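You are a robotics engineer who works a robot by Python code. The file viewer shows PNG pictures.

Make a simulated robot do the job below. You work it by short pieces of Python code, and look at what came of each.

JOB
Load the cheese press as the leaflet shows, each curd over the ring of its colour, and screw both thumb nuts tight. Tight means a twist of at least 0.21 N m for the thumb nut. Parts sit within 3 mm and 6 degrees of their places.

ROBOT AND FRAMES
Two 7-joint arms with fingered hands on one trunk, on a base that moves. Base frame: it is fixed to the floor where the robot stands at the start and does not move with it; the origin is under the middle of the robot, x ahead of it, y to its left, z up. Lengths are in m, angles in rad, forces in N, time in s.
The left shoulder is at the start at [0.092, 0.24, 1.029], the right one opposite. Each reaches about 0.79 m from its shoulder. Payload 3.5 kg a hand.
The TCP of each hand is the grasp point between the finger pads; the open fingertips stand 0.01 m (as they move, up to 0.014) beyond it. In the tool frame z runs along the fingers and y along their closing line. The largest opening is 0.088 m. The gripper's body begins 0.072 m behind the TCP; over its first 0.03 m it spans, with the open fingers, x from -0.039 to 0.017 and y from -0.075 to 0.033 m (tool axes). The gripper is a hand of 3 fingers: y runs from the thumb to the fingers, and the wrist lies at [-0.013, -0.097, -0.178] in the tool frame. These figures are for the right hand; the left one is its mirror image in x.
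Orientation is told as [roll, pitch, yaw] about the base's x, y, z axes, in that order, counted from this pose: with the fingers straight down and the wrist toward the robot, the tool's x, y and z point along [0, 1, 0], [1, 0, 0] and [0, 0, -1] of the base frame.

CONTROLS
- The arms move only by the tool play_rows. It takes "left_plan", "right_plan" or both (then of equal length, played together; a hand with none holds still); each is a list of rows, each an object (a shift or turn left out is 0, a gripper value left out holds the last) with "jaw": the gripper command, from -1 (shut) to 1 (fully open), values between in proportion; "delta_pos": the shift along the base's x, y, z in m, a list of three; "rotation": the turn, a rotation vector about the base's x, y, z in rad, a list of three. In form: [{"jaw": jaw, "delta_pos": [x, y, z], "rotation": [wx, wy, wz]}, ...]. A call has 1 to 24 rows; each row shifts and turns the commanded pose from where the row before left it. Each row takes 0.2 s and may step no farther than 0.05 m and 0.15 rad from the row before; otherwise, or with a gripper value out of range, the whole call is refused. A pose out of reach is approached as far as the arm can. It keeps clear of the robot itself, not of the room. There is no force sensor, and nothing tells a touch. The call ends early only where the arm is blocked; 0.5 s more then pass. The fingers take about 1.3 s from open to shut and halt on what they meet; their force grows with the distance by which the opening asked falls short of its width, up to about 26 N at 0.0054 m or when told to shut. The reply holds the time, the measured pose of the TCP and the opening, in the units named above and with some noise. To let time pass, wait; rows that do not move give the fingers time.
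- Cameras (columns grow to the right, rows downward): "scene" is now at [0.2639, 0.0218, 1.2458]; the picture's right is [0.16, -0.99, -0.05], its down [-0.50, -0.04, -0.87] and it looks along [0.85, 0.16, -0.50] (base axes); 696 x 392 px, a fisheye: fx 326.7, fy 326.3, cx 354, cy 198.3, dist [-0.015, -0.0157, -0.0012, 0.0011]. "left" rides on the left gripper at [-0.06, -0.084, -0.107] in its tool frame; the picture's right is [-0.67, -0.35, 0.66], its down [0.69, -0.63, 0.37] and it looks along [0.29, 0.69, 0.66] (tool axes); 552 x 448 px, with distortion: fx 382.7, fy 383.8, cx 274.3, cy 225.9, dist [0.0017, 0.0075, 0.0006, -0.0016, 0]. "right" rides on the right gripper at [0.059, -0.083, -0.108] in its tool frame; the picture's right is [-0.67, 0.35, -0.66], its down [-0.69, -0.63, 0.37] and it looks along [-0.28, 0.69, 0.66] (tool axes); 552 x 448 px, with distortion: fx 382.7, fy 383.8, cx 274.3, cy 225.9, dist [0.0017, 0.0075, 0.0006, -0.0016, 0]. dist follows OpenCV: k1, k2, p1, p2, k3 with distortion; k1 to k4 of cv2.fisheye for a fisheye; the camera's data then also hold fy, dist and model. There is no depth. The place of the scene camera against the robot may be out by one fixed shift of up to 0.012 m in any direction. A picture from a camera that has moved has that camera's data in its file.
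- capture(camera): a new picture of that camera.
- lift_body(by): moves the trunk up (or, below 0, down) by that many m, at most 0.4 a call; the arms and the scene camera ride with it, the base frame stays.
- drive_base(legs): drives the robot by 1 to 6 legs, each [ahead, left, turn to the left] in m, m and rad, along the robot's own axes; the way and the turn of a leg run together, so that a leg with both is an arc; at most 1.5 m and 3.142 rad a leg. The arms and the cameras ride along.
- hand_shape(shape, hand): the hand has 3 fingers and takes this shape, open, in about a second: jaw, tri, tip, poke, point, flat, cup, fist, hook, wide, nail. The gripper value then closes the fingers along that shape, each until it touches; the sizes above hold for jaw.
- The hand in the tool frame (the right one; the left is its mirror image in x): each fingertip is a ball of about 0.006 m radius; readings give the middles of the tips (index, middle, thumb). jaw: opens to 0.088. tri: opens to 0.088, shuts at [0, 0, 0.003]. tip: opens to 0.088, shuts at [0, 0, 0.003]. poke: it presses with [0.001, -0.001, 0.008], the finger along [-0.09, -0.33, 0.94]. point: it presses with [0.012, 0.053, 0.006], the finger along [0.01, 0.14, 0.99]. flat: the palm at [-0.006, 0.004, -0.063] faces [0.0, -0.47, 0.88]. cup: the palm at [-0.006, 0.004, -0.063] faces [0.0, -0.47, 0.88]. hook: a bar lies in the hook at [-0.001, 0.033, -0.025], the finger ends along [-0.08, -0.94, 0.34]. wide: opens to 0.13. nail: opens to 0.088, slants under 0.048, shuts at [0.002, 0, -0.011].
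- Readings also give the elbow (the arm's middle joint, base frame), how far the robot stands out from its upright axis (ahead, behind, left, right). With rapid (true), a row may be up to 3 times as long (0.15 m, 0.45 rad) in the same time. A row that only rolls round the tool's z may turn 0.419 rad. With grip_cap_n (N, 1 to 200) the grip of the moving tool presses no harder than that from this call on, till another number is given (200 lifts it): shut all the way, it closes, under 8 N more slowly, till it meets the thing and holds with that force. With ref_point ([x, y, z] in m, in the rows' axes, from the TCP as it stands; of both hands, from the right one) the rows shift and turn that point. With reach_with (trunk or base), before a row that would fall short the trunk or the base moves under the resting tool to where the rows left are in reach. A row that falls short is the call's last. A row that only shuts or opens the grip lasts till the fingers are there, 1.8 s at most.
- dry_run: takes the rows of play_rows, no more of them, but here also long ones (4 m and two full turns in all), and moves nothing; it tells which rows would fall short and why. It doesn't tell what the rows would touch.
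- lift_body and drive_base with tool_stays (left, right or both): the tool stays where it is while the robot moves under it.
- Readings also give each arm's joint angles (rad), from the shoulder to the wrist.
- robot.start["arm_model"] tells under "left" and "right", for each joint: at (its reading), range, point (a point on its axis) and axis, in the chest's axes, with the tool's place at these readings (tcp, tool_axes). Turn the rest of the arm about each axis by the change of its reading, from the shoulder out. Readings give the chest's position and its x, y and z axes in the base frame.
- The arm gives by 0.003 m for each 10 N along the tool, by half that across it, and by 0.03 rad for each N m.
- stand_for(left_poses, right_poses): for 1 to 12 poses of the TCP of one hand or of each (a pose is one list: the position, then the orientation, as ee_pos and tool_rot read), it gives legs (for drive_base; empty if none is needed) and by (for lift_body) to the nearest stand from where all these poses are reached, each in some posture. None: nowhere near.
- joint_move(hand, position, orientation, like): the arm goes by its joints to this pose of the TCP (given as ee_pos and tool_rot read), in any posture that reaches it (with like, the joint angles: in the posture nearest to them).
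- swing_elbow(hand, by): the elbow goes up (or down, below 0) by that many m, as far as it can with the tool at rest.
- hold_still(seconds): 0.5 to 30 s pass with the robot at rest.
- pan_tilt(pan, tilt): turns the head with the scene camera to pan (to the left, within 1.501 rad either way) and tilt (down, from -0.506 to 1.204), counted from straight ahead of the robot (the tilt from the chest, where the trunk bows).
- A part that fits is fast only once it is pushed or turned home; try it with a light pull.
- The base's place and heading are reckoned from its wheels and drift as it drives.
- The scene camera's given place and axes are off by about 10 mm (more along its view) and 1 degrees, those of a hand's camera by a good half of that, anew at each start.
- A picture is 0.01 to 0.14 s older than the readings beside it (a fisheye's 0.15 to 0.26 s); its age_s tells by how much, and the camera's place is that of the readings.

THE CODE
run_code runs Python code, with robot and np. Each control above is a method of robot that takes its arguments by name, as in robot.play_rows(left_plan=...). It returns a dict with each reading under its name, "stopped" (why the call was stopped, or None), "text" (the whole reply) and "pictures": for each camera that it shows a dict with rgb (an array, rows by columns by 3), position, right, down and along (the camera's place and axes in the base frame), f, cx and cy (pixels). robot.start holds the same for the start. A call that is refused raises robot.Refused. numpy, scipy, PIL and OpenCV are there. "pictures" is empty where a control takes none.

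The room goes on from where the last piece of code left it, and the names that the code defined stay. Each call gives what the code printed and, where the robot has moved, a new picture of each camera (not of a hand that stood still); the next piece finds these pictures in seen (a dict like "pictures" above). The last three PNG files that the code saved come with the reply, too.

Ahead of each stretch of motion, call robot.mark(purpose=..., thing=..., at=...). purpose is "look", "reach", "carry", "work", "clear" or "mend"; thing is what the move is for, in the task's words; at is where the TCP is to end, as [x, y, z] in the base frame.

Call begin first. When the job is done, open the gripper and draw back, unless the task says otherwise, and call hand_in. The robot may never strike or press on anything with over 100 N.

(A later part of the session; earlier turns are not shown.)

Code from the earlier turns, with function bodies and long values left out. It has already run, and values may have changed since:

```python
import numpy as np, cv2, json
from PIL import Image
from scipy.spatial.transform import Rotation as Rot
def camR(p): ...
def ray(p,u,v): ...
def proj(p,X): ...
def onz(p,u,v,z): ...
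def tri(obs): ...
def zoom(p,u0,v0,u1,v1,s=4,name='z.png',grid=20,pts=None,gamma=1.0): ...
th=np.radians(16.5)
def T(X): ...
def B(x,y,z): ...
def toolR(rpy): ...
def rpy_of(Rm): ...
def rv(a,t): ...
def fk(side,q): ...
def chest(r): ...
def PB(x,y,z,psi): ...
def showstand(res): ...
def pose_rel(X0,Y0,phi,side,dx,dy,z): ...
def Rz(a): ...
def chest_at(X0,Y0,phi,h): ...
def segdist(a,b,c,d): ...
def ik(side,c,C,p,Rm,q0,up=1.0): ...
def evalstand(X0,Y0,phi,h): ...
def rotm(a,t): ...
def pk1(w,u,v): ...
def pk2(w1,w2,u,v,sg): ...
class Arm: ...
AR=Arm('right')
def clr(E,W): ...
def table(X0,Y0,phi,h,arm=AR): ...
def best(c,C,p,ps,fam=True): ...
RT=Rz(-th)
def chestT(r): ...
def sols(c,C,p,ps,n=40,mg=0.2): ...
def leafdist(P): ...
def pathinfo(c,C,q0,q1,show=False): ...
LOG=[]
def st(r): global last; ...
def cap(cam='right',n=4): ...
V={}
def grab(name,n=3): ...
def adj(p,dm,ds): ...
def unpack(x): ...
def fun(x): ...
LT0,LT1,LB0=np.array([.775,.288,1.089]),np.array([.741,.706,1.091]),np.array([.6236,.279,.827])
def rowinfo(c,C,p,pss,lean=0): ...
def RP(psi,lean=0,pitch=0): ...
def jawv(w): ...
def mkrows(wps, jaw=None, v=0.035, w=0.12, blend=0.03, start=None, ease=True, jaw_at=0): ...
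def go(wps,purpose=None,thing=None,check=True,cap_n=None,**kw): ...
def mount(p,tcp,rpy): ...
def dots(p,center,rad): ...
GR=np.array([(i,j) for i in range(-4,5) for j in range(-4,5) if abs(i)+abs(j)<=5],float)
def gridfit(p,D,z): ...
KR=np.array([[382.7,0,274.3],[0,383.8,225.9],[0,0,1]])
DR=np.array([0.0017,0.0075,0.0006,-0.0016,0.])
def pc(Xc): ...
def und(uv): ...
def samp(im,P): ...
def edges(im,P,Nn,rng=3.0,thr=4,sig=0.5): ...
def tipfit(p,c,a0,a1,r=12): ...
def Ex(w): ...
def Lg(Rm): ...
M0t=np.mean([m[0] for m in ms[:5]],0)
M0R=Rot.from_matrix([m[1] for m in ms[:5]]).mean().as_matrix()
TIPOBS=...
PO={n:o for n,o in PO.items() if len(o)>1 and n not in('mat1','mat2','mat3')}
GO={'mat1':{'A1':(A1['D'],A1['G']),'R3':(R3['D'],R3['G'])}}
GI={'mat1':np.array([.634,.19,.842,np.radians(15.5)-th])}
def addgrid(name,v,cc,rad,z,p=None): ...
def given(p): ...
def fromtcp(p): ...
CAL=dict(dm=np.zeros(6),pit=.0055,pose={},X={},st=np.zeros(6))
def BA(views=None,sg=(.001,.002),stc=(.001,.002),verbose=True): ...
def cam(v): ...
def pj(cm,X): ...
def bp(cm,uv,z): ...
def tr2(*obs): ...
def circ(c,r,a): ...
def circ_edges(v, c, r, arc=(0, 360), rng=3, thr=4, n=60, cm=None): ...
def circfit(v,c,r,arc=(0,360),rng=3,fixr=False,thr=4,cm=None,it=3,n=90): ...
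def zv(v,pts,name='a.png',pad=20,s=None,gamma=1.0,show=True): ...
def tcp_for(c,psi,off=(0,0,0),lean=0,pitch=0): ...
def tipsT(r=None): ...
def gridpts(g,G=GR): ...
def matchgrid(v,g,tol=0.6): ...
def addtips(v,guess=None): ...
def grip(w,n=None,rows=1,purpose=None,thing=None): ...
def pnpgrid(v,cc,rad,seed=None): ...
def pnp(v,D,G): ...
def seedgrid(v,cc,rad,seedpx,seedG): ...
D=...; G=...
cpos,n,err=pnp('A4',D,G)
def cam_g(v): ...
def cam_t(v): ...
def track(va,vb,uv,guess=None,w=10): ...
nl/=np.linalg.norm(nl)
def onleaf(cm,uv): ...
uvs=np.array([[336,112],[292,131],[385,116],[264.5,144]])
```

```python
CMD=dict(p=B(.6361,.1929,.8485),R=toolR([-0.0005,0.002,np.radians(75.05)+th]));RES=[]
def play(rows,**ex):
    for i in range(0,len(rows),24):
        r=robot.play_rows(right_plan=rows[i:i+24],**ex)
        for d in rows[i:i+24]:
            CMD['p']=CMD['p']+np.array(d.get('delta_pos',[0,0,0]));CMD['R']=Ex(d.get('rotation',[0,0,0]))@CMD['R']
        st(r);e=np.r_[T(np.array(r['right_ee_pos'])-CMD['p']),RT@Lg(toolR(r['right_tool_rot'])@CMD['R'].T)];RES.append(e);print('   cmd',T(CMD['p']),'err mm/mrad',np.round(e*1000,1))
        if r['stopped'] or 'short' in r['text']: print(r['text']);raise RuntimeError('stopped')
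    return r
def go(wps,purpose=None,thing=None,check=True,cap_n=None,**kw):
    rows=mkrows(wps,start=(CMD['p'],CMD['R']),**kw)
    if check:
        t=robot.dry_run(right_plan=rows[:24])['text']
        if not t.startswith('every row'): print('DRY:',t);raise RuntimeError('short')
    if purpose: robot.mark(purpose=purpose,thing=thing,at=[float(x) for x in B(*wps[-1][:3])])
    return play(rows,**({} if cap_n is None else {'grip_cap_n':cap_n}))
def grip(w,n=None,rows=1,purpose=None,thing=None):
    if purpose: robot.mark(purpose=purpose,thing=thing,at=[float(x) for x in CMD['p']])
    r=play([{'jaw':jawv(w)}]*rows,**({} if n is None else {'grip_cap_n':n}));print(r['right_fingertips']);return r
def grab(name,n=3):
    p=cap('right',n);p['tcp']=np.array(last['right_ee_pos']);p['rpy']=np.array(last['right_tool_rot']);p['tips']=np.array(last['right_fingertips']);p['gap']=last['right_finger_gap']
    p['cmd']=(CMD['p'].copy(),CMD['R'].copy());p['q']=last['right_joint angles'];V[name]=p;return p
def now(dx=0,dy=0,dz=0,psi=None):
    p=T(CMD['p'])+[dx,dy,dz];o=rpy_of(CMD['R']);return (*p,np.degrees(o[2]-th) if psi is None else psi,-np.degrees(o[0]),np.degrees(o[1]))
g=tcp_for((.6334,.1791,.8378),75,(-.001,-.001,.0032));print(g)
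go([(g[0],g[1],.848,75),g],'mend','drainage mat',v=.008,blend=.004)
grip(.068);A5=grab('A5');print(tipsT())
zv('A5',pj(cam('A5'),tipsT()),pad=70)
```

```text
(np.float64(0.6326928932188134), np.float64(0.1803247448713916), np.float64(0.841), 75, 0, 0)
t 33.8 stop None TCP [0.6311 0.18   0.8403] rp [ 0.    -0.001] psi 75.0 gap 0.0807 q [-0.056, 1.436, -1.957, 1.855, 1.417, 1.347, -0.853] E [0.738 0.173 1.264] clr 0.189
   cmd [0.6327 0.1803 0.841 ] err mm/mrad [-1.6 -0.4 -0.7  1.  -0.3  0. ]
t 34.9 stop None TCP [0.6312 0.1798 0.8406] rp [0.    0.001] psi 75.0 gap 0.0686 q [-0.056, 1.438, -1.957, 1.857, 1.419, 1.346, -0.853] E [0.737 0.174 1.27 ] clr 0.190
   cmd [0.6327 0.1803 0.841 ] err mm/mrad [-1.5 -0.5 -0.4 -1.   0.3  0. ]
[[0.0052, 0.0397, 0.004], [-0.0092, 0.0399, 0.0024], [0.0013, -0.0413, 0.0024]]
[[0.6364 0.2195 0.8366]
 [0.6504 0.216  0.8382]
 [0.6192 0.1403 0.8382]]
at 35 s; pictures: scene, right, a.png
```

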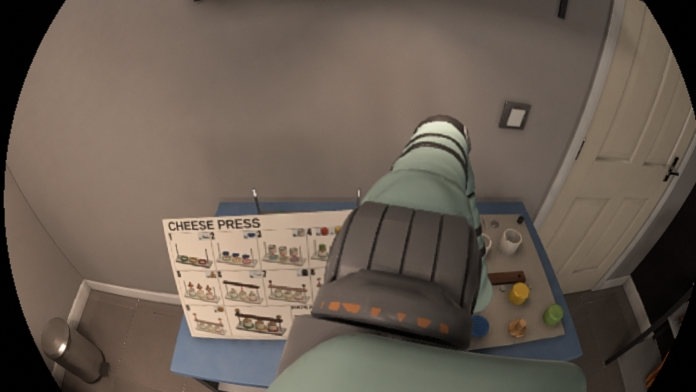

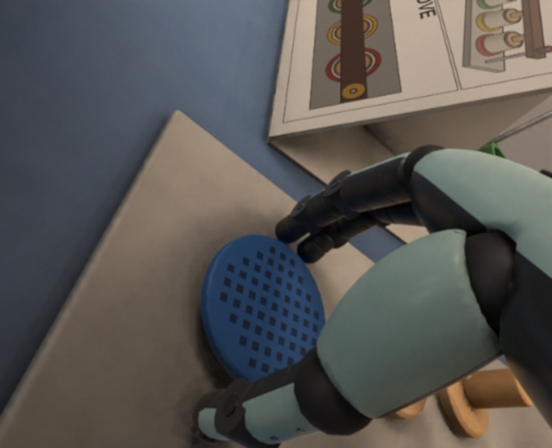

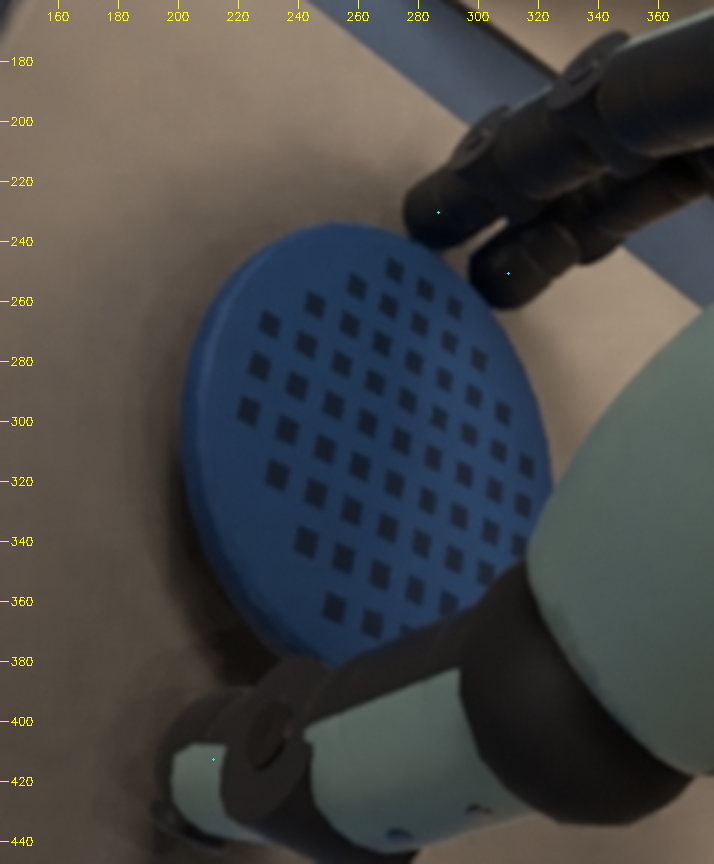

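```python
def mountC(): return M0R@Ex(CAL['dm'][3:]),M0t+M0R@CAL['dm'][:3]
def pnp_tool(D,G):
    O=np.c_[G*CAL['pit'],0*G[:,0]]
    ok,rv_,tv_,err=cv2.solvePnPGeneric(O,D.reshape(-1,1,2),KR,DR,flags=cv2.SOLVEPNP_IPPE);rv_,tv_=cv2.solvePnPRefineLM(O,D.reshape(-1,1,2),KR,DR,rv_[0],tv_[0])
    MR,Mt=mountC();n=MR@Ex(rv_.ravel())[:,2];n*=-np.sign(n[2]);return Mt+MR@tv_.ravel(),n
GI['mat1b']=np.array([.6334,.1791,.842,-0.02])
GO['mat1b']={'A4':(D,G)};GI['mat1b'][3]=gridfit(V['A4'],D,.842)[3]-th;GO['mat1b']['A4']=matchgrid('A4',GI['mat1b'])
GO['mat1b']['A5']=matchgrid('A5',GI['mat1b']);print(pnp_tool(*GO['mat1b']['A5']),pnp_tool(*GO['mat1']['A2']))
grip(0,5,purpose='mend',thing='drainage mat');A6=grab('A6')
zv('A6',pj(cam('A6'),tipsT()),pad=70)
```

```text
A4 grid 42 shift [-0.0102  0.0379] e 0.11
A5 grid 53 shift [-0.6781  0.5782] e 0.12
(array([-0.0012, -0.0005, -0.0019]), array([-0.0026, -0.0017, -1.    ])) (array([-0.0022, -0.0017,  0.0069]), array([-0.0008, -0.0029, -1.    ]))
t 36.3 stop None TCP [0.6311 0.1799 0.8406] rp [0.    0.001] psi 75.0 gap 0.0533 q [-0.056, 1.438, -1.957, 1.857, 1.419, 1.346, -0.853] E [0.737 0.174 1.27 ] clr 0.190
   cmd [0.6327 0.1803 0.841 ] err mm/mrad [-1.6 -0.5 -0.4 -1.   0.3  0. ]
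[[0.0054, 0.0326, 0.0049], [-0.0086, 0.0318, 0.0026], [-0.0005, -0.0337, 0.0031]]
at 36 s; pictures: scene, right, a.png
```

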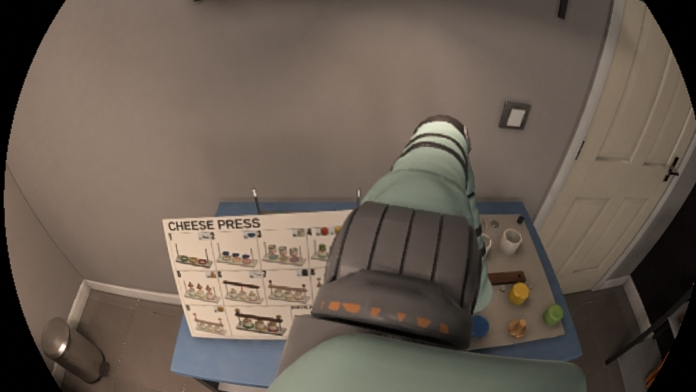

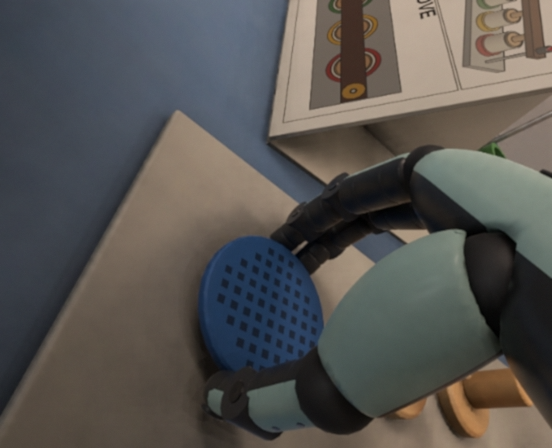

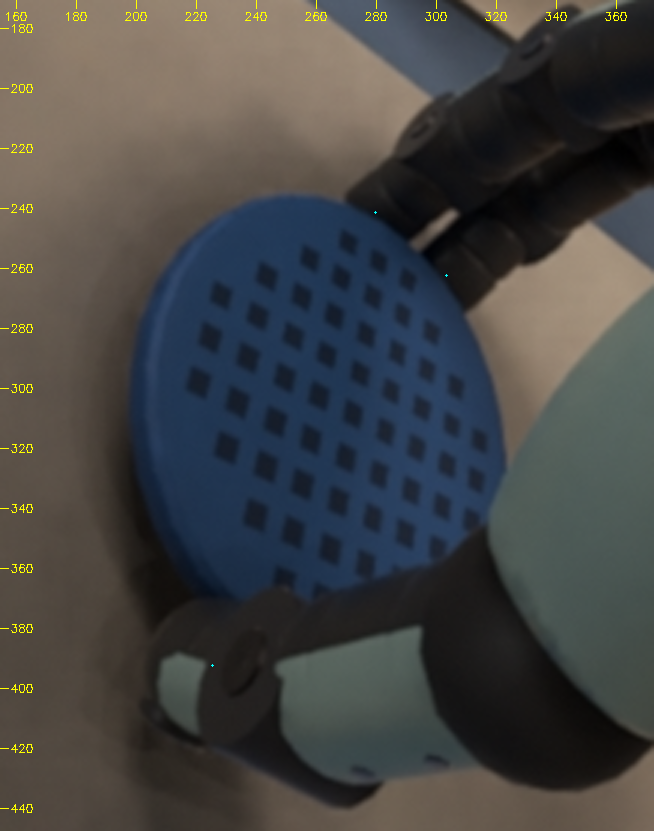

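```python
def cam_at(w):
    MR,Mt=mountC();Rt=RT@RP(*w[3:]);return Rt@MR,np.array(w[:3])+Rt@Mt
def preview(ws,objs,bg,name='a.png'):
    out=[]
    for w in ws:
        im=V[bg]['rgb'].copy();cm=cam_at(w)
        for o in objs:
            if len(o)==4: Pp=circ(o[:3],o[3],np.linspace(0,6.283,30))
            else: Pp=np.linspace(o[:3],o[3:6],10)
            if (((Pp-cm[1])@cm[0])[:,2]>0.02).all(): cv2.polylines(im,[pj(cm,Pp).astype(np.int32)],False,(255,255,0),1)
        cv2.putText(im,str(np.round(w,3)),(5,15),0,.45,(255,255,255),1);out.append(im)
    while len(out)%3: out.append(0*out[0])
    Image.fromarray(np.vstack([np.hstack(out[i:i+3]) for i in range(0,len(out),3)])).save(name)
objs=[(.958,.51,.85,.033),(.957,.424,.85,.033),(.955,.338,.85,.033),(.96,.285,.838,.96,.285,.975),(.958,.5625,.838,.958,.5625,.977),(.896,.154,.88,.028)]
preview([(.88,.2,.98,70),(.93,.22,1.0,60),(.95,.27,1.02,60),(.95,.35,1.02,45),(.955,.45,1.0,35),(.958,.51,.92,30)],objs,'A6')
```

```text
at 36 s; pictures: a.png
```

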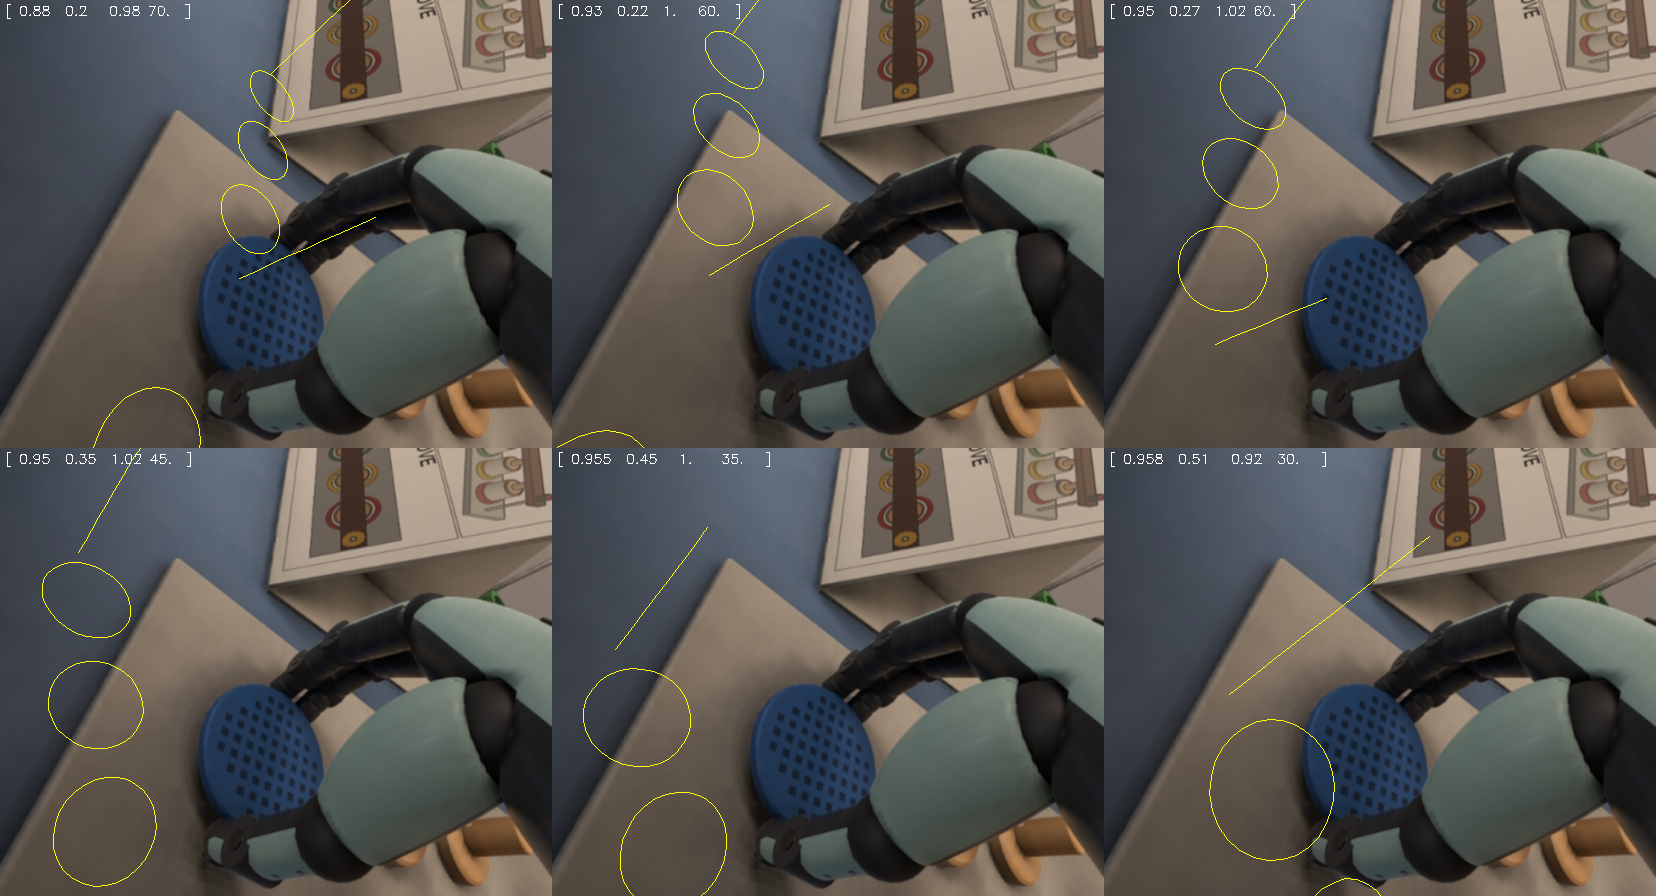

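```python
x,y,z,*_=now()
go([(x,y,z+.03,75),(x+.025,y-.005,.905,75),(.80,.17,.96,68),(.92,.21,1.005,62)],'carry','drainage mat',v=.035,blend=.02)
B1=grab('B1');print(last['right_fingertips'])
zoom(B1,60,0,330,300,4,'a.png')
```

```text
t 39.7 stop None TCP [0.92   0.2096 1.005 ] rp [-0.002 -0.001] psi 62.2 gap 0.0535 q [0.105, 1.96, -1.777, 1.456, 0.934, 0.946, 0.492] E [0.737 0.191 1.419] clr 0.222
   cmd [0.92  0.21  1.005] err mm/mrad [ 0.  -0.4  0.  -0.1 -2.2  2.9]
[[0.0054, 0.0326, 0.0049], [-0.0091, 0.0308, 0.0037], [-0.0005, -0.0337, 0.0031]]
at 40 s; pictures: scene, right, a.png
```

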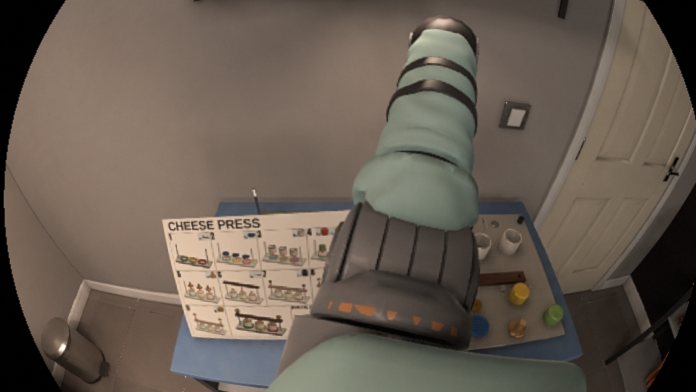

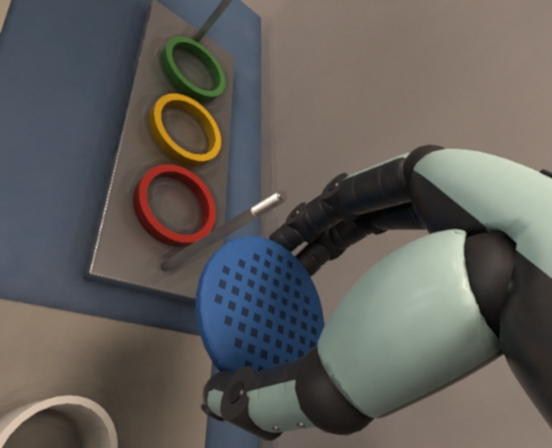

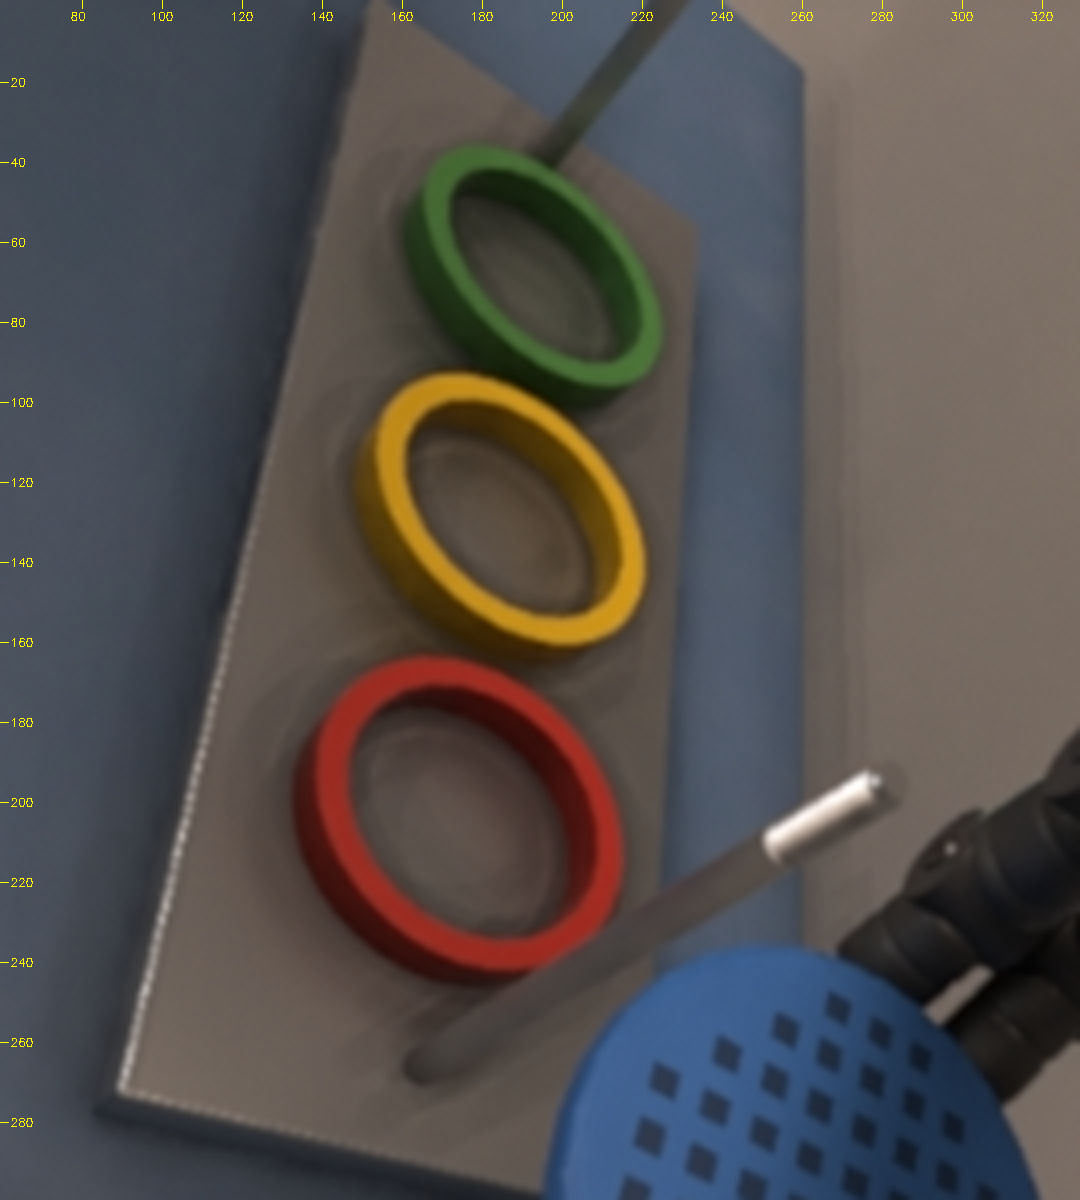

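```python
cm=cam('B1');RING={}
for n,uv in(('red',(177.5,202)),('yel',(187,126)),('green',(195.5,65))):
    c0=bp(cm,uv,.85);ci,ri,E,inf=circfit('B1',c0,.0295,rng=5);co,ro,E2,inf2=circfit('B1',ci,ri+.0075,(-70,70),rng=3);print(n,ci,ri,inf,co,ro,inf2);RING[n]=ci
print('rod base',bp(cm,(165.5,265.5),.838),tr2(('B1',(89.5,272)),('R3',(319,316))))
o,d=cm[1],cm[0]@und((283,196))[0];b=bp(cm,(165.5,265.5),.838);t=((b-o)[:2]@d[:2])/(d[:2]@d[:2]);print('rod top',o+t*d)
go([(.95,.30,1.02,55),(.958,.40,1.015,42),(.958,.44,1.0,38)],'carry','drainage mat',v=.035,blend=.02)
B2=grab('B2');zoom(B2,0,40,300,448,3,'a.png')
```

```text
red [0.9546 0.3406 0.85  ] 0.029196351049478413 (90, 90, 0.09) [0.9546 0.3408 0.85  ] 0.03578992147946982 (35, 35, 0.07)
yel [0.9546 0.425  0.85  ] 0.029092971166194966 (90, 90, 0.09) [0.9546 0.4252 0.85  ] 0.036026093564558125 (35, 35, 0.11)
green [0.9547 0.5092 0.85  ] 0.02907407389759119 (85, 85, 0.1) [0.9548 0.5094 0.85  ] 0.03569656771160967 (18, 18, 0.11)
rod base [0.9554 0.2868 0.838 ] (array([0.9004, 0.2661, 0.8397]), array([0.0006, 0.0006]))
rod top [0.956  0.2862 0.9756]
t 43.1 stop None TCP [0.9566 0.4396 0.9987] rp [-0.001  0.   ] psi 37.9 gap 0.0534 q [-0.321, 1.724, -0.415, 1.522, 1.178, -0.382, 1.119] E [0.75  0.193 1.358] clr 0.148
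   cmd [0.958 0.44  1.   ] err mm/mrad [-1.4 -0.4 -1.3 -0.8 -0.6 -2.2]
at 43 s; pictures: scene, right, a.png
```

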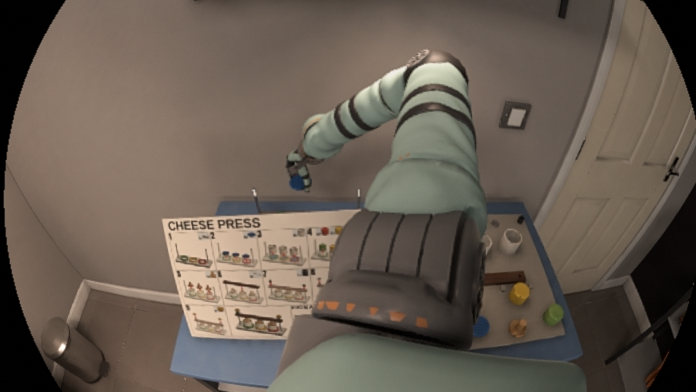

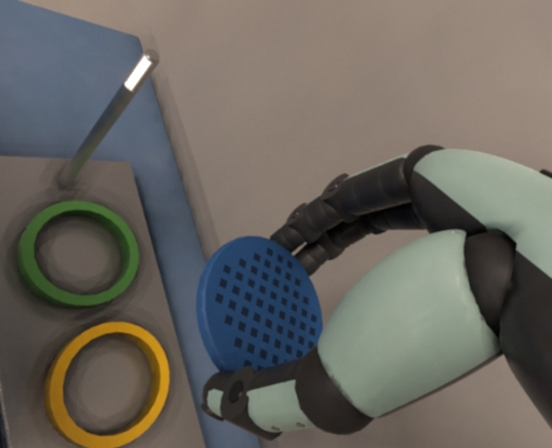

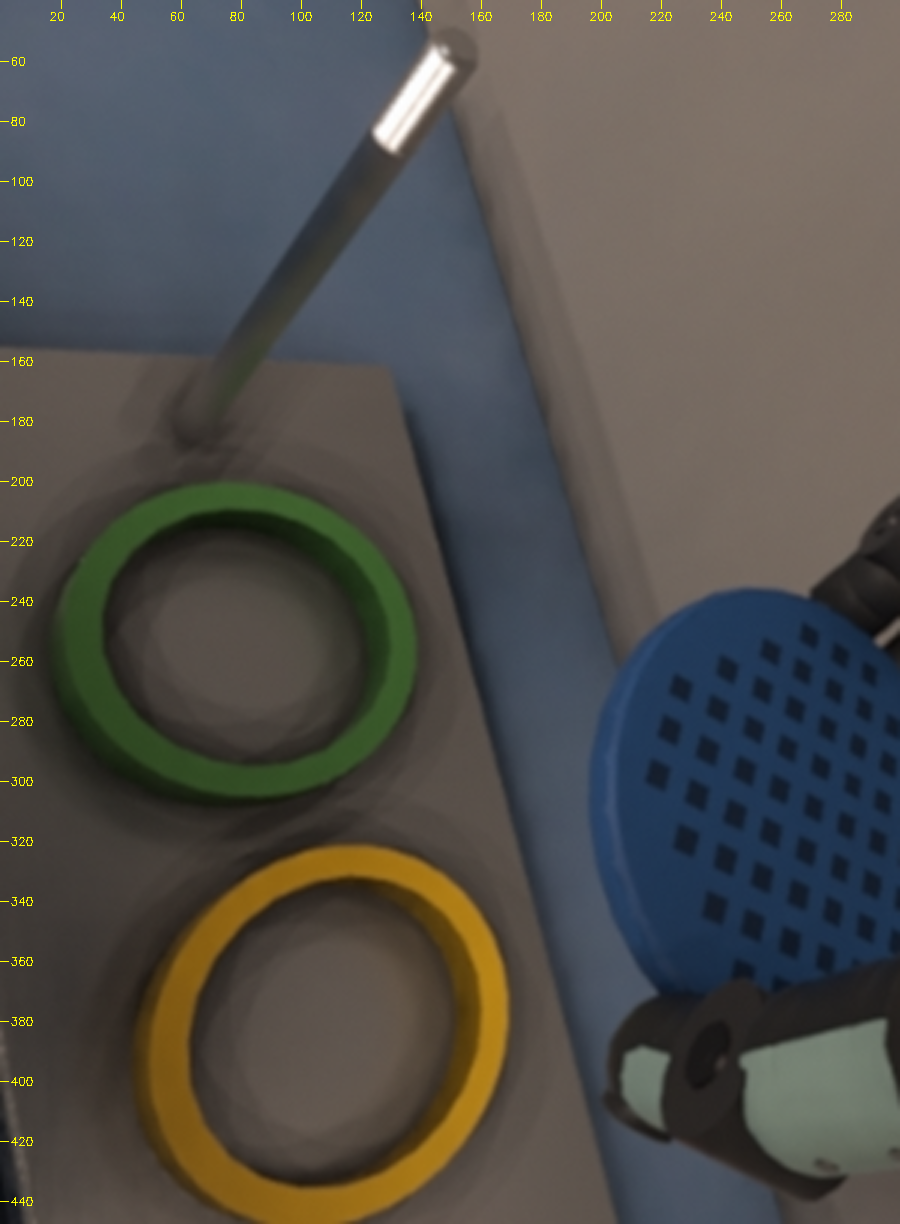

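```python
PAR={};PRI={};OBS=[];VB={}
def setp(prefix,**kw):
    for k,v in kw.items(): PAR[prefix+k]=float(v)
def vn(v): return [v+'.'+k for k in'xyzabc']
DM=['dm'+k for k in'xyzabc'];CO=['co'+k for k in'xyzabc']
for n_,x_,s_ in zip(DM,CAL['dm'],[.005]*3+[.008]*3): PAR[n_]=x_;PRI[n_]=(0,s_)
for n_,s_ in zip(CO,[.002]*3+[.003]*3): PAR[n_]=0.;PRI[n_]=(0,s_)
PAR['pit']=.0055;PRI['pit']=(.0055,.00003)
def vpose(v,x): return VB[v]@Ex(x[3:6]),np.array(x[:3])
def cam(v):
    if isinstance(v,str) and v in VB: return vpose(v,[PAR[n] for n in vn(v)])
    p=V[v] if isinstance(v,str) else v
    L=[cam_g(p),cam_t(p)];w=[.5,1]
    if 'cmd' in p and not p.get('contact'):
        co=np.array([PAR[n] for n in CO]);MR,Mt=mountC();Rt=Ex(co[3:])@RT@p['cmd'][1];L.append((Rt@MR,RT@p['cmd'][0]+co[:3]+Rt@Mt));w.append(1.5)
    return Rot.from_matrix([l[0] for l in L]).mean(weights=[1]*len(L)).as_matrix(),np.average([l[1] for l in L],0,w)
def addview(v):
    if v in VB: return
    Rm,t=cam(v);VB[v]=Rm
    for n,x in zip(vn(v),[*t,0,0,0]): PAR[n]=float(x)
    p=V[v];src=[(given(p),.0013,.002),(fromtcp(p),.0009,.0015)]
    def f(x,src=src,v=v,p=p):
        Rv,tv=vpose(v,x[:6]);dm=x[6:12];co=x[12:18];dR=Ex(dm[3:]);o=[];S=list(src)
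        if 'cmd' in p and not p.get('contact'):
            Rt=Ex(co[3:])@RT@p['cmd'][1];S.append(((Rt@M0R,RT@p['cmd'][0]+co[:3]+Rt@M0t),.0008,.003))
        for (Rg,tg),s1,s2 in S: o+=[(tv-tg-Rg@dm[:3])/s1,cv2.Rodrigues((Rg@dR).T@Rv)[0].ravel()/s2]
        return np.concatenate(o)
    OBS.append(dict(v=v,key='pose',names=vn(v)+DM+CO,f=f))
def addobs(v,key,names,f):
    addview(v);OBS[:]=[o for o in OBS if not(o['v']==v and o['key']==key)]
    OBS.append(dict(v=v,key=key,names=vn(v)+names,f=lambda x,v=v,f=f:f(vpose(v,x[:6]),x[6:])))
def ob_point(v,n,uv,sd=.6,names=None):
    addobs(v,n,names or [n+'.x',n+'.y',n+'.z'],lambda cm,x,uv=np.array(uv,float):(pj(cm,x)-uv)/sd)
def ob_circle(v,key,names,E,sd=.25):
    d0=und(E);w=1/(sd*np.sqrt(max(len(E)/12,1)))
    def f(cm,x):
        d=d0@cm[0].T;t=(x[2]-cm[1][2])/d[:,2];X=cm[1]+d*t[:,None]-x[:3];rr=np.hypot(X[:,0],X[:,1]);nn=X[:,:2]/rr[:,None]
        k=np.sqrt(1+((nn*d[:,:2]).sum(1)/d[:,2])**2);return (rr-x[3])/k/t*383*w
    addobs(v,key,names,f)
def ob_cyl(v,key,names,E,sd=.3):
    d0=und(E);w=1/(sd*np.sqrt(max(len(E)/6,1)))
    def f(cm,x):
        d=d0@cm[0].T;h=np.hypot(d[:,0],d[:,1]);e=x[:2]-cm[1][:2];return (np.abs(e[0]*d[:,1]-e[1]*d[:,0])/h-x[2])/(np.linalg.norm(e)/h)*383*w
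    addobs(v,key,names,f)
def ob_grid(v,n,D,G):
    def f(cm,x):
        cs,sn=np.cos(x[3]),np.sin(x[3]);return ((pj(cm,x[:3]+x[4]*np.c_[G[:,0]*cs-G[:,1]*sn,G[:,0]*sn+G[:,1]*cs,0*G[:,0]])-D)/.25).ravel()
    addobs(v,n,[n+'.x',n+'.y',n+'.z',n+'.t','pit'],f)
def tipres(x):
    Mt=M0t+M0R@x[:3];MR=M0R@Ex(x[3:]);return np.concatenate([(pc((t-Mt)@MR)-uv)/(1.8*sd) for t,uv,sd in TIPOBS])
OBS.append(dict(v=None,key='tips',names=DM,f=tipres))
COV={}
def solve(views=None,free=None,it=6,show=()):
    ob=[o for o in OBS if views is None or o['v'] in views]
    ns=sorted({n for o in ob for n in o['names']}) if free is None else list(free)+[n for v in views for n in vn(v)]
    ix={n:i for i,n in enumerate(ns)}
    for k in range(it):
        H=np.eye(len(ns))*1e2;g=np.zeros(len(ns));cost=0
        for n,(m,s_) in PRI.items():
            if n in ix: H[ix[n],ix[n]]+=1/s_**2;g[ix[n]]+=(PAR[n]-m)/s_**2
        for o in ob:
            x=np.array([PAR[n] for n in o['names']]);r0=o['f'](x);o['res']=r0;js=[j for j,n in enumerate(o['names']) if n in ix];J=np.zeros((len(r0),len(js)))
            for a,j in enumerate(js): x2=x.copy();x2[j]+=1e-6;J[:,a]=(o['f'](x2)-r0)/1e-6
            w=1/np.sqrt(1+(r0/(2 if k>1 else 10))**2);ii=[ix[o['names'][j]] for j in js];np.add.at(H,np.ix_(ii,ii),J.T@(J*w[:,None]));np.add.at(g,ii,J.T@(r0*w))
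        dx=-np.linalg.solve(H,g)
        for n,d in zip(ns,dx): PAR[n]+=d
    sd=np.sqrt(np.diag(np.linalg.inv(H)));COV.update(zip(ns,sd));CAL['dm']=np.array([PAR[n] for n in DM]);CAL['pit']=PAR['pit']
    bad=[(o['v'],o['key'],round(float(np.sqrt((o['res']**2).mean())),1)) for o in ob if np.sqrt((o['res']**2).mean())>1.5]
    if bad: print('poor:',bad)
    for s_ in show: print(s_,{n[len(s_):]:(round(PAR[n],4),round(float(COV[n]*1000),2)) for n in PAR if n.startswith(s_) and n in COV})
def gp(*n): return np.array([PAR[k] for k in n])
def cyl_edges(v,xy,r,z0,z1,rng=3,thr=2,n=20,cm=None):
    cm=cm or cam(v);e=np.array(xy)-cm[1][:2];D_=np.linalg.norm(e);e/=D_;out=[]
    for sg in(1,-1):
        o=np.array(xy)+r*(sg*np.array([-e[1],e[0]])*np.sqrt(1-(r/D_)**2)-e*r/D_);X=np.c_[np.tile(o,(n,1)),np.linspace(z0,z1,n)]
        P=pj(cm,X);Tn=pj(cm,X+[0,0,.001])-P;Nn=np.c_[Tn[:,1],-Tn[:,0]];Nn/=np.linalg.norm(Nn,axis=1)[:,None];E,ok=edges(V[v]['rgb'],P,Nn,rng,thr);out.append(E[ok])
    return np.vstack(out)
for n in('mat1','mat1b'):
    setp(n+'.',**dict(zip('xyzt',GI[n])))
    for v,(D_,G_) in GO[n].items(): ob_grid(v,n,D_,G_)
for n in('shFL','leafBR'):
    setp(n+'.',**dict(zip('xyz',CAL['X'][n])))
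    for v in('R3','A1','A2'): ob_point(v,n,PO[n][v],1.0)
ob_point('A4','shFL',(150,134),1.0);ob_point('A5','shFL',(177,110.5),1.0)
setp('ring.',z=.85,ri=.0292,ro=.0358)
for n in RING: setp(n+'.',x=RING[n][0],y=RING[n][1])
def ob_ring(v,n,arcin=(0,360),arcout=(-70,70),rng=3):
    c0=gp(n+'.x',n+'.y','ring.z');out=[]
    for rn,arc in(('ring.ri',arcin),('ring.ro',arcout)):
        if arc is None: continue
        c1,_,E,inf=circfit(v,c0,PAR[rn],arc,rng,fixr=True);ob_circle(v,n+rn,[n+'.x',n+'.y','ring.z',rn],E);out.append(E);print(v,n,rn,inf,np.round((c1-c0)*1000,1))
        c0=c1
    return np.vstack(out)
for n in RING: ob_ring('B1',n)
for n in('green','yel'): ob_ring('B2',n,rng=5)
solve(show=('dm','co','ring.','red.','yel.','green.','mat1.','shFL'))
```

```text
B1 red ring.ri (90, 90, 0.09) [0.1 0.6 0. ]
B1 red ring.ro (35, 35, 0.07) [0.1 0.3 0. ]
B1 yel ring.ri (90, 90, 0.09) [0.1 0.8 0. ]
B1 yel ring.ro (35, 35, 0.13) [0.1 0.5 0. ]
B1 green ring.ri (83, 83, 0.1) [0.2 1.  0. ]
B1 green ring.ro (18, 18, 0.09) [0.1 0.2 0. ]
B2 green ring.ri (89, 90, 0.13) [1.9 2.2 0. ]
B2 green ring.ro (35, 35, 0.06) [0.1 0.1 0. ]
B2 yel ring.ri (90, 90, 0.08) [1.9 1.7 0. ]
B2 yel ring.ro (35, 35, 0.05) [ 0.2 -0.   0. ]
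dm {'x': (np.float64(-0.0024), 0.41), 'y': (np.float64(-0.0023), 0.56), 'z': (np.float64(0.0051), 1.66), 'a': (np.float64(-0.0094), 2.36), 'b': (np.float64(0.0146), 1.57), 'c': (np.float64(-0.001), 2.4)}
co {'x': (np.float64(-0.0006), 0.59), 'y': (np.float64(-0.0003), 0.6), 'z': (np.float64(-0.0006), 0.59), 'a': (np.float64(-0.0007), 1.58), 'b': (np.float64(-0.0011), 1.57), 'c': (np.float64(0.0001), 1.58)}
ring. {'z': (np.float64(0.8496), 1.23), 'ri': (np.float64(0.0293), 0.11), 'ro': (np.float64(0.036), 0.15)}
red. {'x': (np.float64(0.9551), 1.18), 'y': (np.float64(0.3416), 0.71)}
yel. {'x': (np.float64(0.9556), 1.25), 'y': (np.float64(0.4266), 0.77)}
green. {'x': (np.float64(0.9559), 1.37), 'y': (np.float64(0.5113), 0.95)}
mat1. {'x': (np.float64(0.6357), 1.03), 'y': (np.float64(0.191), 1.08), 'z': (np.float64(0.8427), 1.33), 't': (np.float64(-0.0247), 3.54)}
shFL {'.x': (np.float64(0.574), 1.06), '.y': (np.float64(0.2479), 1.83), '.z': (np.float64(0.8283), 2.04)}
at 43 s; pictures: none, as the robot has not moved
```

```python
def autogrid(v,cm,c0,rad=None):
    # cm: camera in a frame where the mat is about level at c0
    cc=pj(cm,c0);rad=rad or np.linalg.norm(pj(cm,circ(c0,.03,np.linspace(0,6,12)))-cc,axis=1).max()
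    D=dots(V[v],cc,rad);X=bp(cm,D,c0[2])[:,:2]
    from scipy.spatial import cKDTree
    dd,ii=cKDTree(X).query(X,2);k=abs(dd[:,1]-.0055)<.0012;e=X[ii[k,1]]-X[k];a=np.angle(np.exp(4j*np.arctan2(e[:,1],e[:,0])).mean())/4
    m=X[k][np.argmin(np.linalg.norm(X[k]-np.median(X[k],0),axis=1))];Gf=(X-m)@Rz(a)[:2,:2]/.0055;G=np.round(Gf);k=(np.abs(Gf-G).max(1)<.3)&(np.abs(G).max(1)<=2)
    q=und(D);q=q[:,:2]/q[:,2:]
    for tol in(.25,.12,.07,.05):
        H,_=cv2.findHomography(G[k],q[k],cv2.LMEDS if tol==.25 else 0);Gf=cv2.perspectiveTransform(q[None],np.linalg.inv(H))[0];G=np.round(Gf);k=np.abs(Gf-G).max(1)<tol
    D,G=D[k],G[k];best=max(((((np.abs(G-s).sum(1)<=5)&(np.abs(G-s).max(1)<=4)).sum(),tuple(s)) for s in GR));G=G-np.array(best[1]);k=(np.abs(G).sum(1)<=5)&(np.abs(G).max(1)<=4)
    return D[k],G[k]
def held_mat(v):
    MR,Mt=mountC();F=np.diag([1,-1,-1.]);D,G=autogrid(v,(F@MR,F@Mt),np.array([-.001,0,.002]));c_,n_=pnp_tool(D,G);print(v,'held',len(D),c_,n_);return c_,n_
for v in('A6','B1','B2'): hm=held_mat(v)
# mat radius from its far rim, in the hand
MR,Mt=mountC();F=np.diag([1,-1,-1.]);cmF=(F@MR,F@Mt)
print(circfit('B2',F@hm[0]-[0,0,.0008],.0285,[(-20,100)],cm=cmF)[::3],circfit('B2',F@hm[0]-[0,0,.0008],.0285,[(-20,100)],cm=cmF)[1])
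G_=gp('green.x','green.y')
w=tcp_for((*G_,.905),30,hm[0]);print(w)
go([(w[0],w[1]-.02,.965,32),(w[0],w[1],.93,30),w],'carry','drainage mat',v=.025,blend=.015)
B3=grab('B3')
```

```text
A6 held 51 [-0.0005 -0.002  -0.0021] [-0.0044  0.0004 -1.    ]
B1 held 51 [-0.0001 -0.0025 -0.0022] [ 0.0262 -0.0012 -0.9997]
B2 held 51 [-0.0001 -0.0024 -0.0019] [ 0.0004  0.0021 -1.    ]
(array([-0.0001,  0.0026,  0.0011]), (30, 30, 0.08)) 0.02871881309677363
(np.float64(0.9579751585986283), np.float64(0.5124915834824327), np.float64(0.9030614571736428), 30, 0, 0)
t 45.8 stop None TCP [0.9575 0.513  0.9026] rp [0.001 0.   ] psi 30.1 gap 0.053 q [0.099, 1.239, -0.504, 1.211, 0.951, -0.709, 1.183] E [0.739 0.24  1.221] clr 0.072
   cmd [0.958  0.5125 0.9031] err mm/mrad [-0.5  0.5 -0.5  0.9  0.5  2.4]
at 46 s; pictures: scene, right
```

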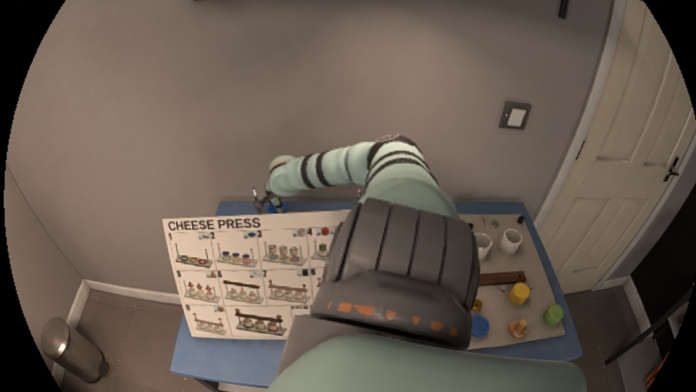

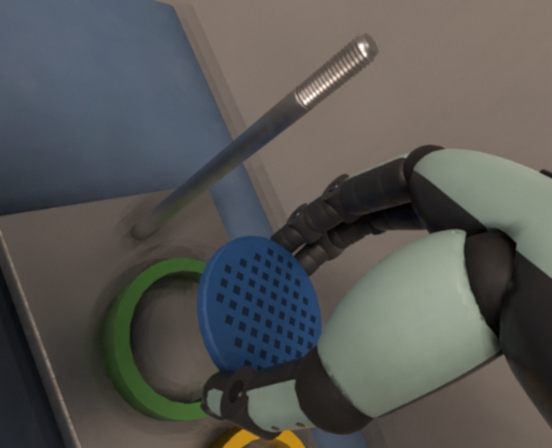

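```python
CH=[chestT(l) for l in LOG[3:]];cC=(np.mean([c[0] for c in CH],0),Rot.from_matrix([c[1] for c in CH]).mean().as_matrix())
def swivel(w):
    S,W=AR.all(*cC,np.array(w[:3]),RT@RP(*w[3:]),n=60);S=S[(S[:,4]>0)&(S[:,1]>0.5)&(S[:,2]<0.3)];print(np.round(np.c_[S[:,:11],clr(S[:,8:11],W)],3)[::2])
swivel(now());swivel(now(dz=-.042))
zoom(B3,270,20,400,130,9,'a.png',grid=10)
```

```text
[[ 0.035  0.843  0.161  1.183  0.8   -1.013  0.776  1.148  0.69   0.245  1.133  0.021]
 [ 0.105  1.209 -0.471  1.188  0.948 -0.729  1.153  1.153  0.739  0.241  1.214  0.07 ]
 [ 0.244  1.328 -0.811  1.196  0.957 -0.601  1.322  1.162  0.752  0.256  1.246  0.084]
 [ 0.384  1.385 -1.075  1.203  0.935 -0.517  1.452  1.168  0.758  0.271  1.266  0.09 ]
 [ 0.524  1.414 -1.314  1.207  0.894 -0.449  1.576  1.152  0.761  0.284  1.28   0.094]
 [ 0.663  1.424 -1.542  1.208  0.831 -0.391  1.712  1.024  0.763  0.298  1.292  0.096]
 [ 0.803  1.418 -1.769  1.207  0.737 -0.336  1.88   0.796  0.763  0.313  1.303  0.098]
 [ 0.942  1.394 -2.004  1.204  0.587 -0.285  2.115  0.562  0.762  0.33   1.312  0.1  ]
 [ 1.082  1.346 -2.26   1.198  0.325 -0.242  2.49   0.306  0.759  0.352  1.321  0.101]]
[[ 0.105  0.709  0.27   1.022  0.681 -0.911  0.592  0.987  0.669  0.272  1.11   0.013]
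 [ 0.175  1.121 -0.568  1.027  0.897 -0.612  1.11   0.992  0.73   0.261  1.191  0.043]
 [ 0.314  1.227 -0.937  1.035  0.902 -0.49   1.32   1.     0.744  0.277  1.221  0.06 ]
 [ 0.454  1.275 -1.231  1.041  0.862 -0.403  1.504  1.006  0.751  0.293  1.239  0.067]
 [ 0.593  1.293 -1.501  1.043  0.779 -0.332  1.707  1.008  0.754  0.31   1.254  0.073]
 [ 0.733  1.288 -1.767  1.042  0.631 -0.27   1.974  0.799  0.755  0.328  1.265  0.076]
 [ 0.873  1.257 -2.045  1.038  0.362 -0.221  2.382  0.521  0.753  0.35   1.275  0.078]
 [ 1.082  1.125 -2.561  1.027  2.653  0.237  0.221  0.005  0.741  0.396  1.283  0.076]]
at 46 s; pictures: a.png
```

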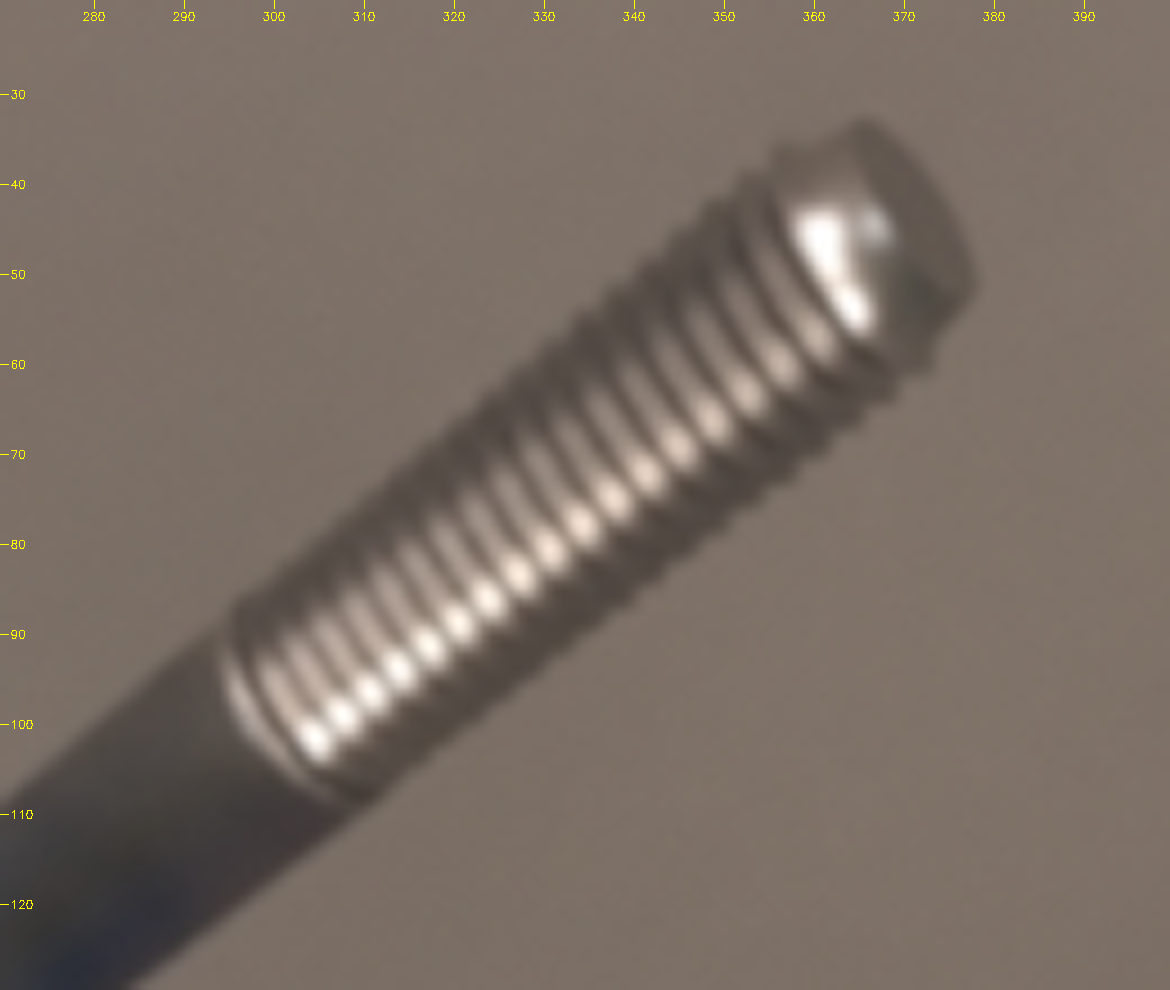

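```python
cm=cam('B3');b=tr2(('B3',(371.5,43)),('B2',(151,56)));print(b)
setp('rodL.',x=b[0][0],y=b[0][1],z=b[0][2]);setp('rodR.',x=.956,y=.287,z=.9756);PAR['rod.r']=.003
def ob_rod(v,n,zs,rng=3,thr=2):
    Es=[]
    for k,(z0,z1) in enumerate(zs):
        xy=gp(n+'.x',n+'.y');E=cyl_edges(v,xy,PAR['rod.r'],z0,z1,rng,thr);Es.append(E)
    E=np.vstack(Es);ob_cyl(v,n+'cyl',[n+'.x',n+'.y','rod.r'],E);return E
E1=ob_ring('B3','green',(40,200),(60,200))
E2=ob_rod('B3','rodL',[(.87,.95)],4);ob_rod('B2','rodL',[(.87,.95)],3);ob_rod('B1','rodR',[(.90,.95)],2.5);ob_rod('B1','rodL',[(.86,.885)],2.5)
ob_point('B3','rodL',(371.5,42.5));ob_point('B2','rodL',(151,56),1);ob_point('B1','rodR',(282,196),1)
PRI['rodR.z']=(.9756,.003)
solve(show=('dm','ring.','green.','rod'))
zv('B3',np.vstack([E1,E2]))
robot.mark(purpose="carry",thing="drainage mat",at=[float(x) for x in B(.958,.5125,.861)])
st(robot.swing_elbow(hand='right',by=0.08))
go([now(dz=-.02)],v=.012)
```

```text
(array([0.9553, 0.5657, 0.9767]), array([0.0007, 0.0007]))
B3 green ring.ri (34, 34, 0.09) [0.2 0.9 0. ]
B3 green ring.ro (34, 34, 0.11) [ 0.2 -0.2  0. ]
poor: [('B2', 'rodL', 1.7)]
dm {'x': (np.float64(-0.0024), 0.39), 'y': (np.float64(-0.0024), 0.51), 'z': (np.float64(0.0051), 1.6), 'a': (np.float64(-0.0098), 2.02), 'b': (np.float64(0.0149), 1.3), 'c': (np.float64(-0.0006), 1.99)}
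ring. {'z': (np.float64(0.8492), 1.01), 'ri': (np.float64(0.0294), 0.09), 'ro': (np.float64(0.036), 0.11)}
green. {'x': (np.float64(0.9563), 1.19), 'y': (np.float64(0.5119), 0.62)}
rod {'L.x': (np.float64(0.9565), 1.26), 'L.y': (np.float64(0.5667), 0.7), 'L.z': (np.float64(0.9767), 1.08), 'R.x': (np.float64(0.9558), 2.27), 'R.y': (np.float64(0.2872), 2.08), 'R.z': (np.float64(0.9752), 2.28), '.r': (np.float64(0.0038), 0.04)}
t 47.4 stop None TCP [0.9578 0.5129 0.9026] rp [0.001 0.   ] psi 30.1 gap 0.053 q [0.675, 1.438, -1.571, 1.227, 0.787, -0.379, 1.763] E [0.762 0.301 1.298] clr 0.097
t 48.4 stop None TCP [0.9564 0.5111 0.885 ] rp [0.001 0.002] psi 30.1 gap 0.053 q [0.634, 1.379, -1.546, 1.157, 0.749, -0.353, 1.777] E [0.759 0.307 1.282] clr 0.087
   cmd [0.958  0.5125 0.8831] err mm/mrad [-1.6 -1.4  1.9 -0.1  2.2  2.4]
at 48 s; pictures: scene, right, a.png
```

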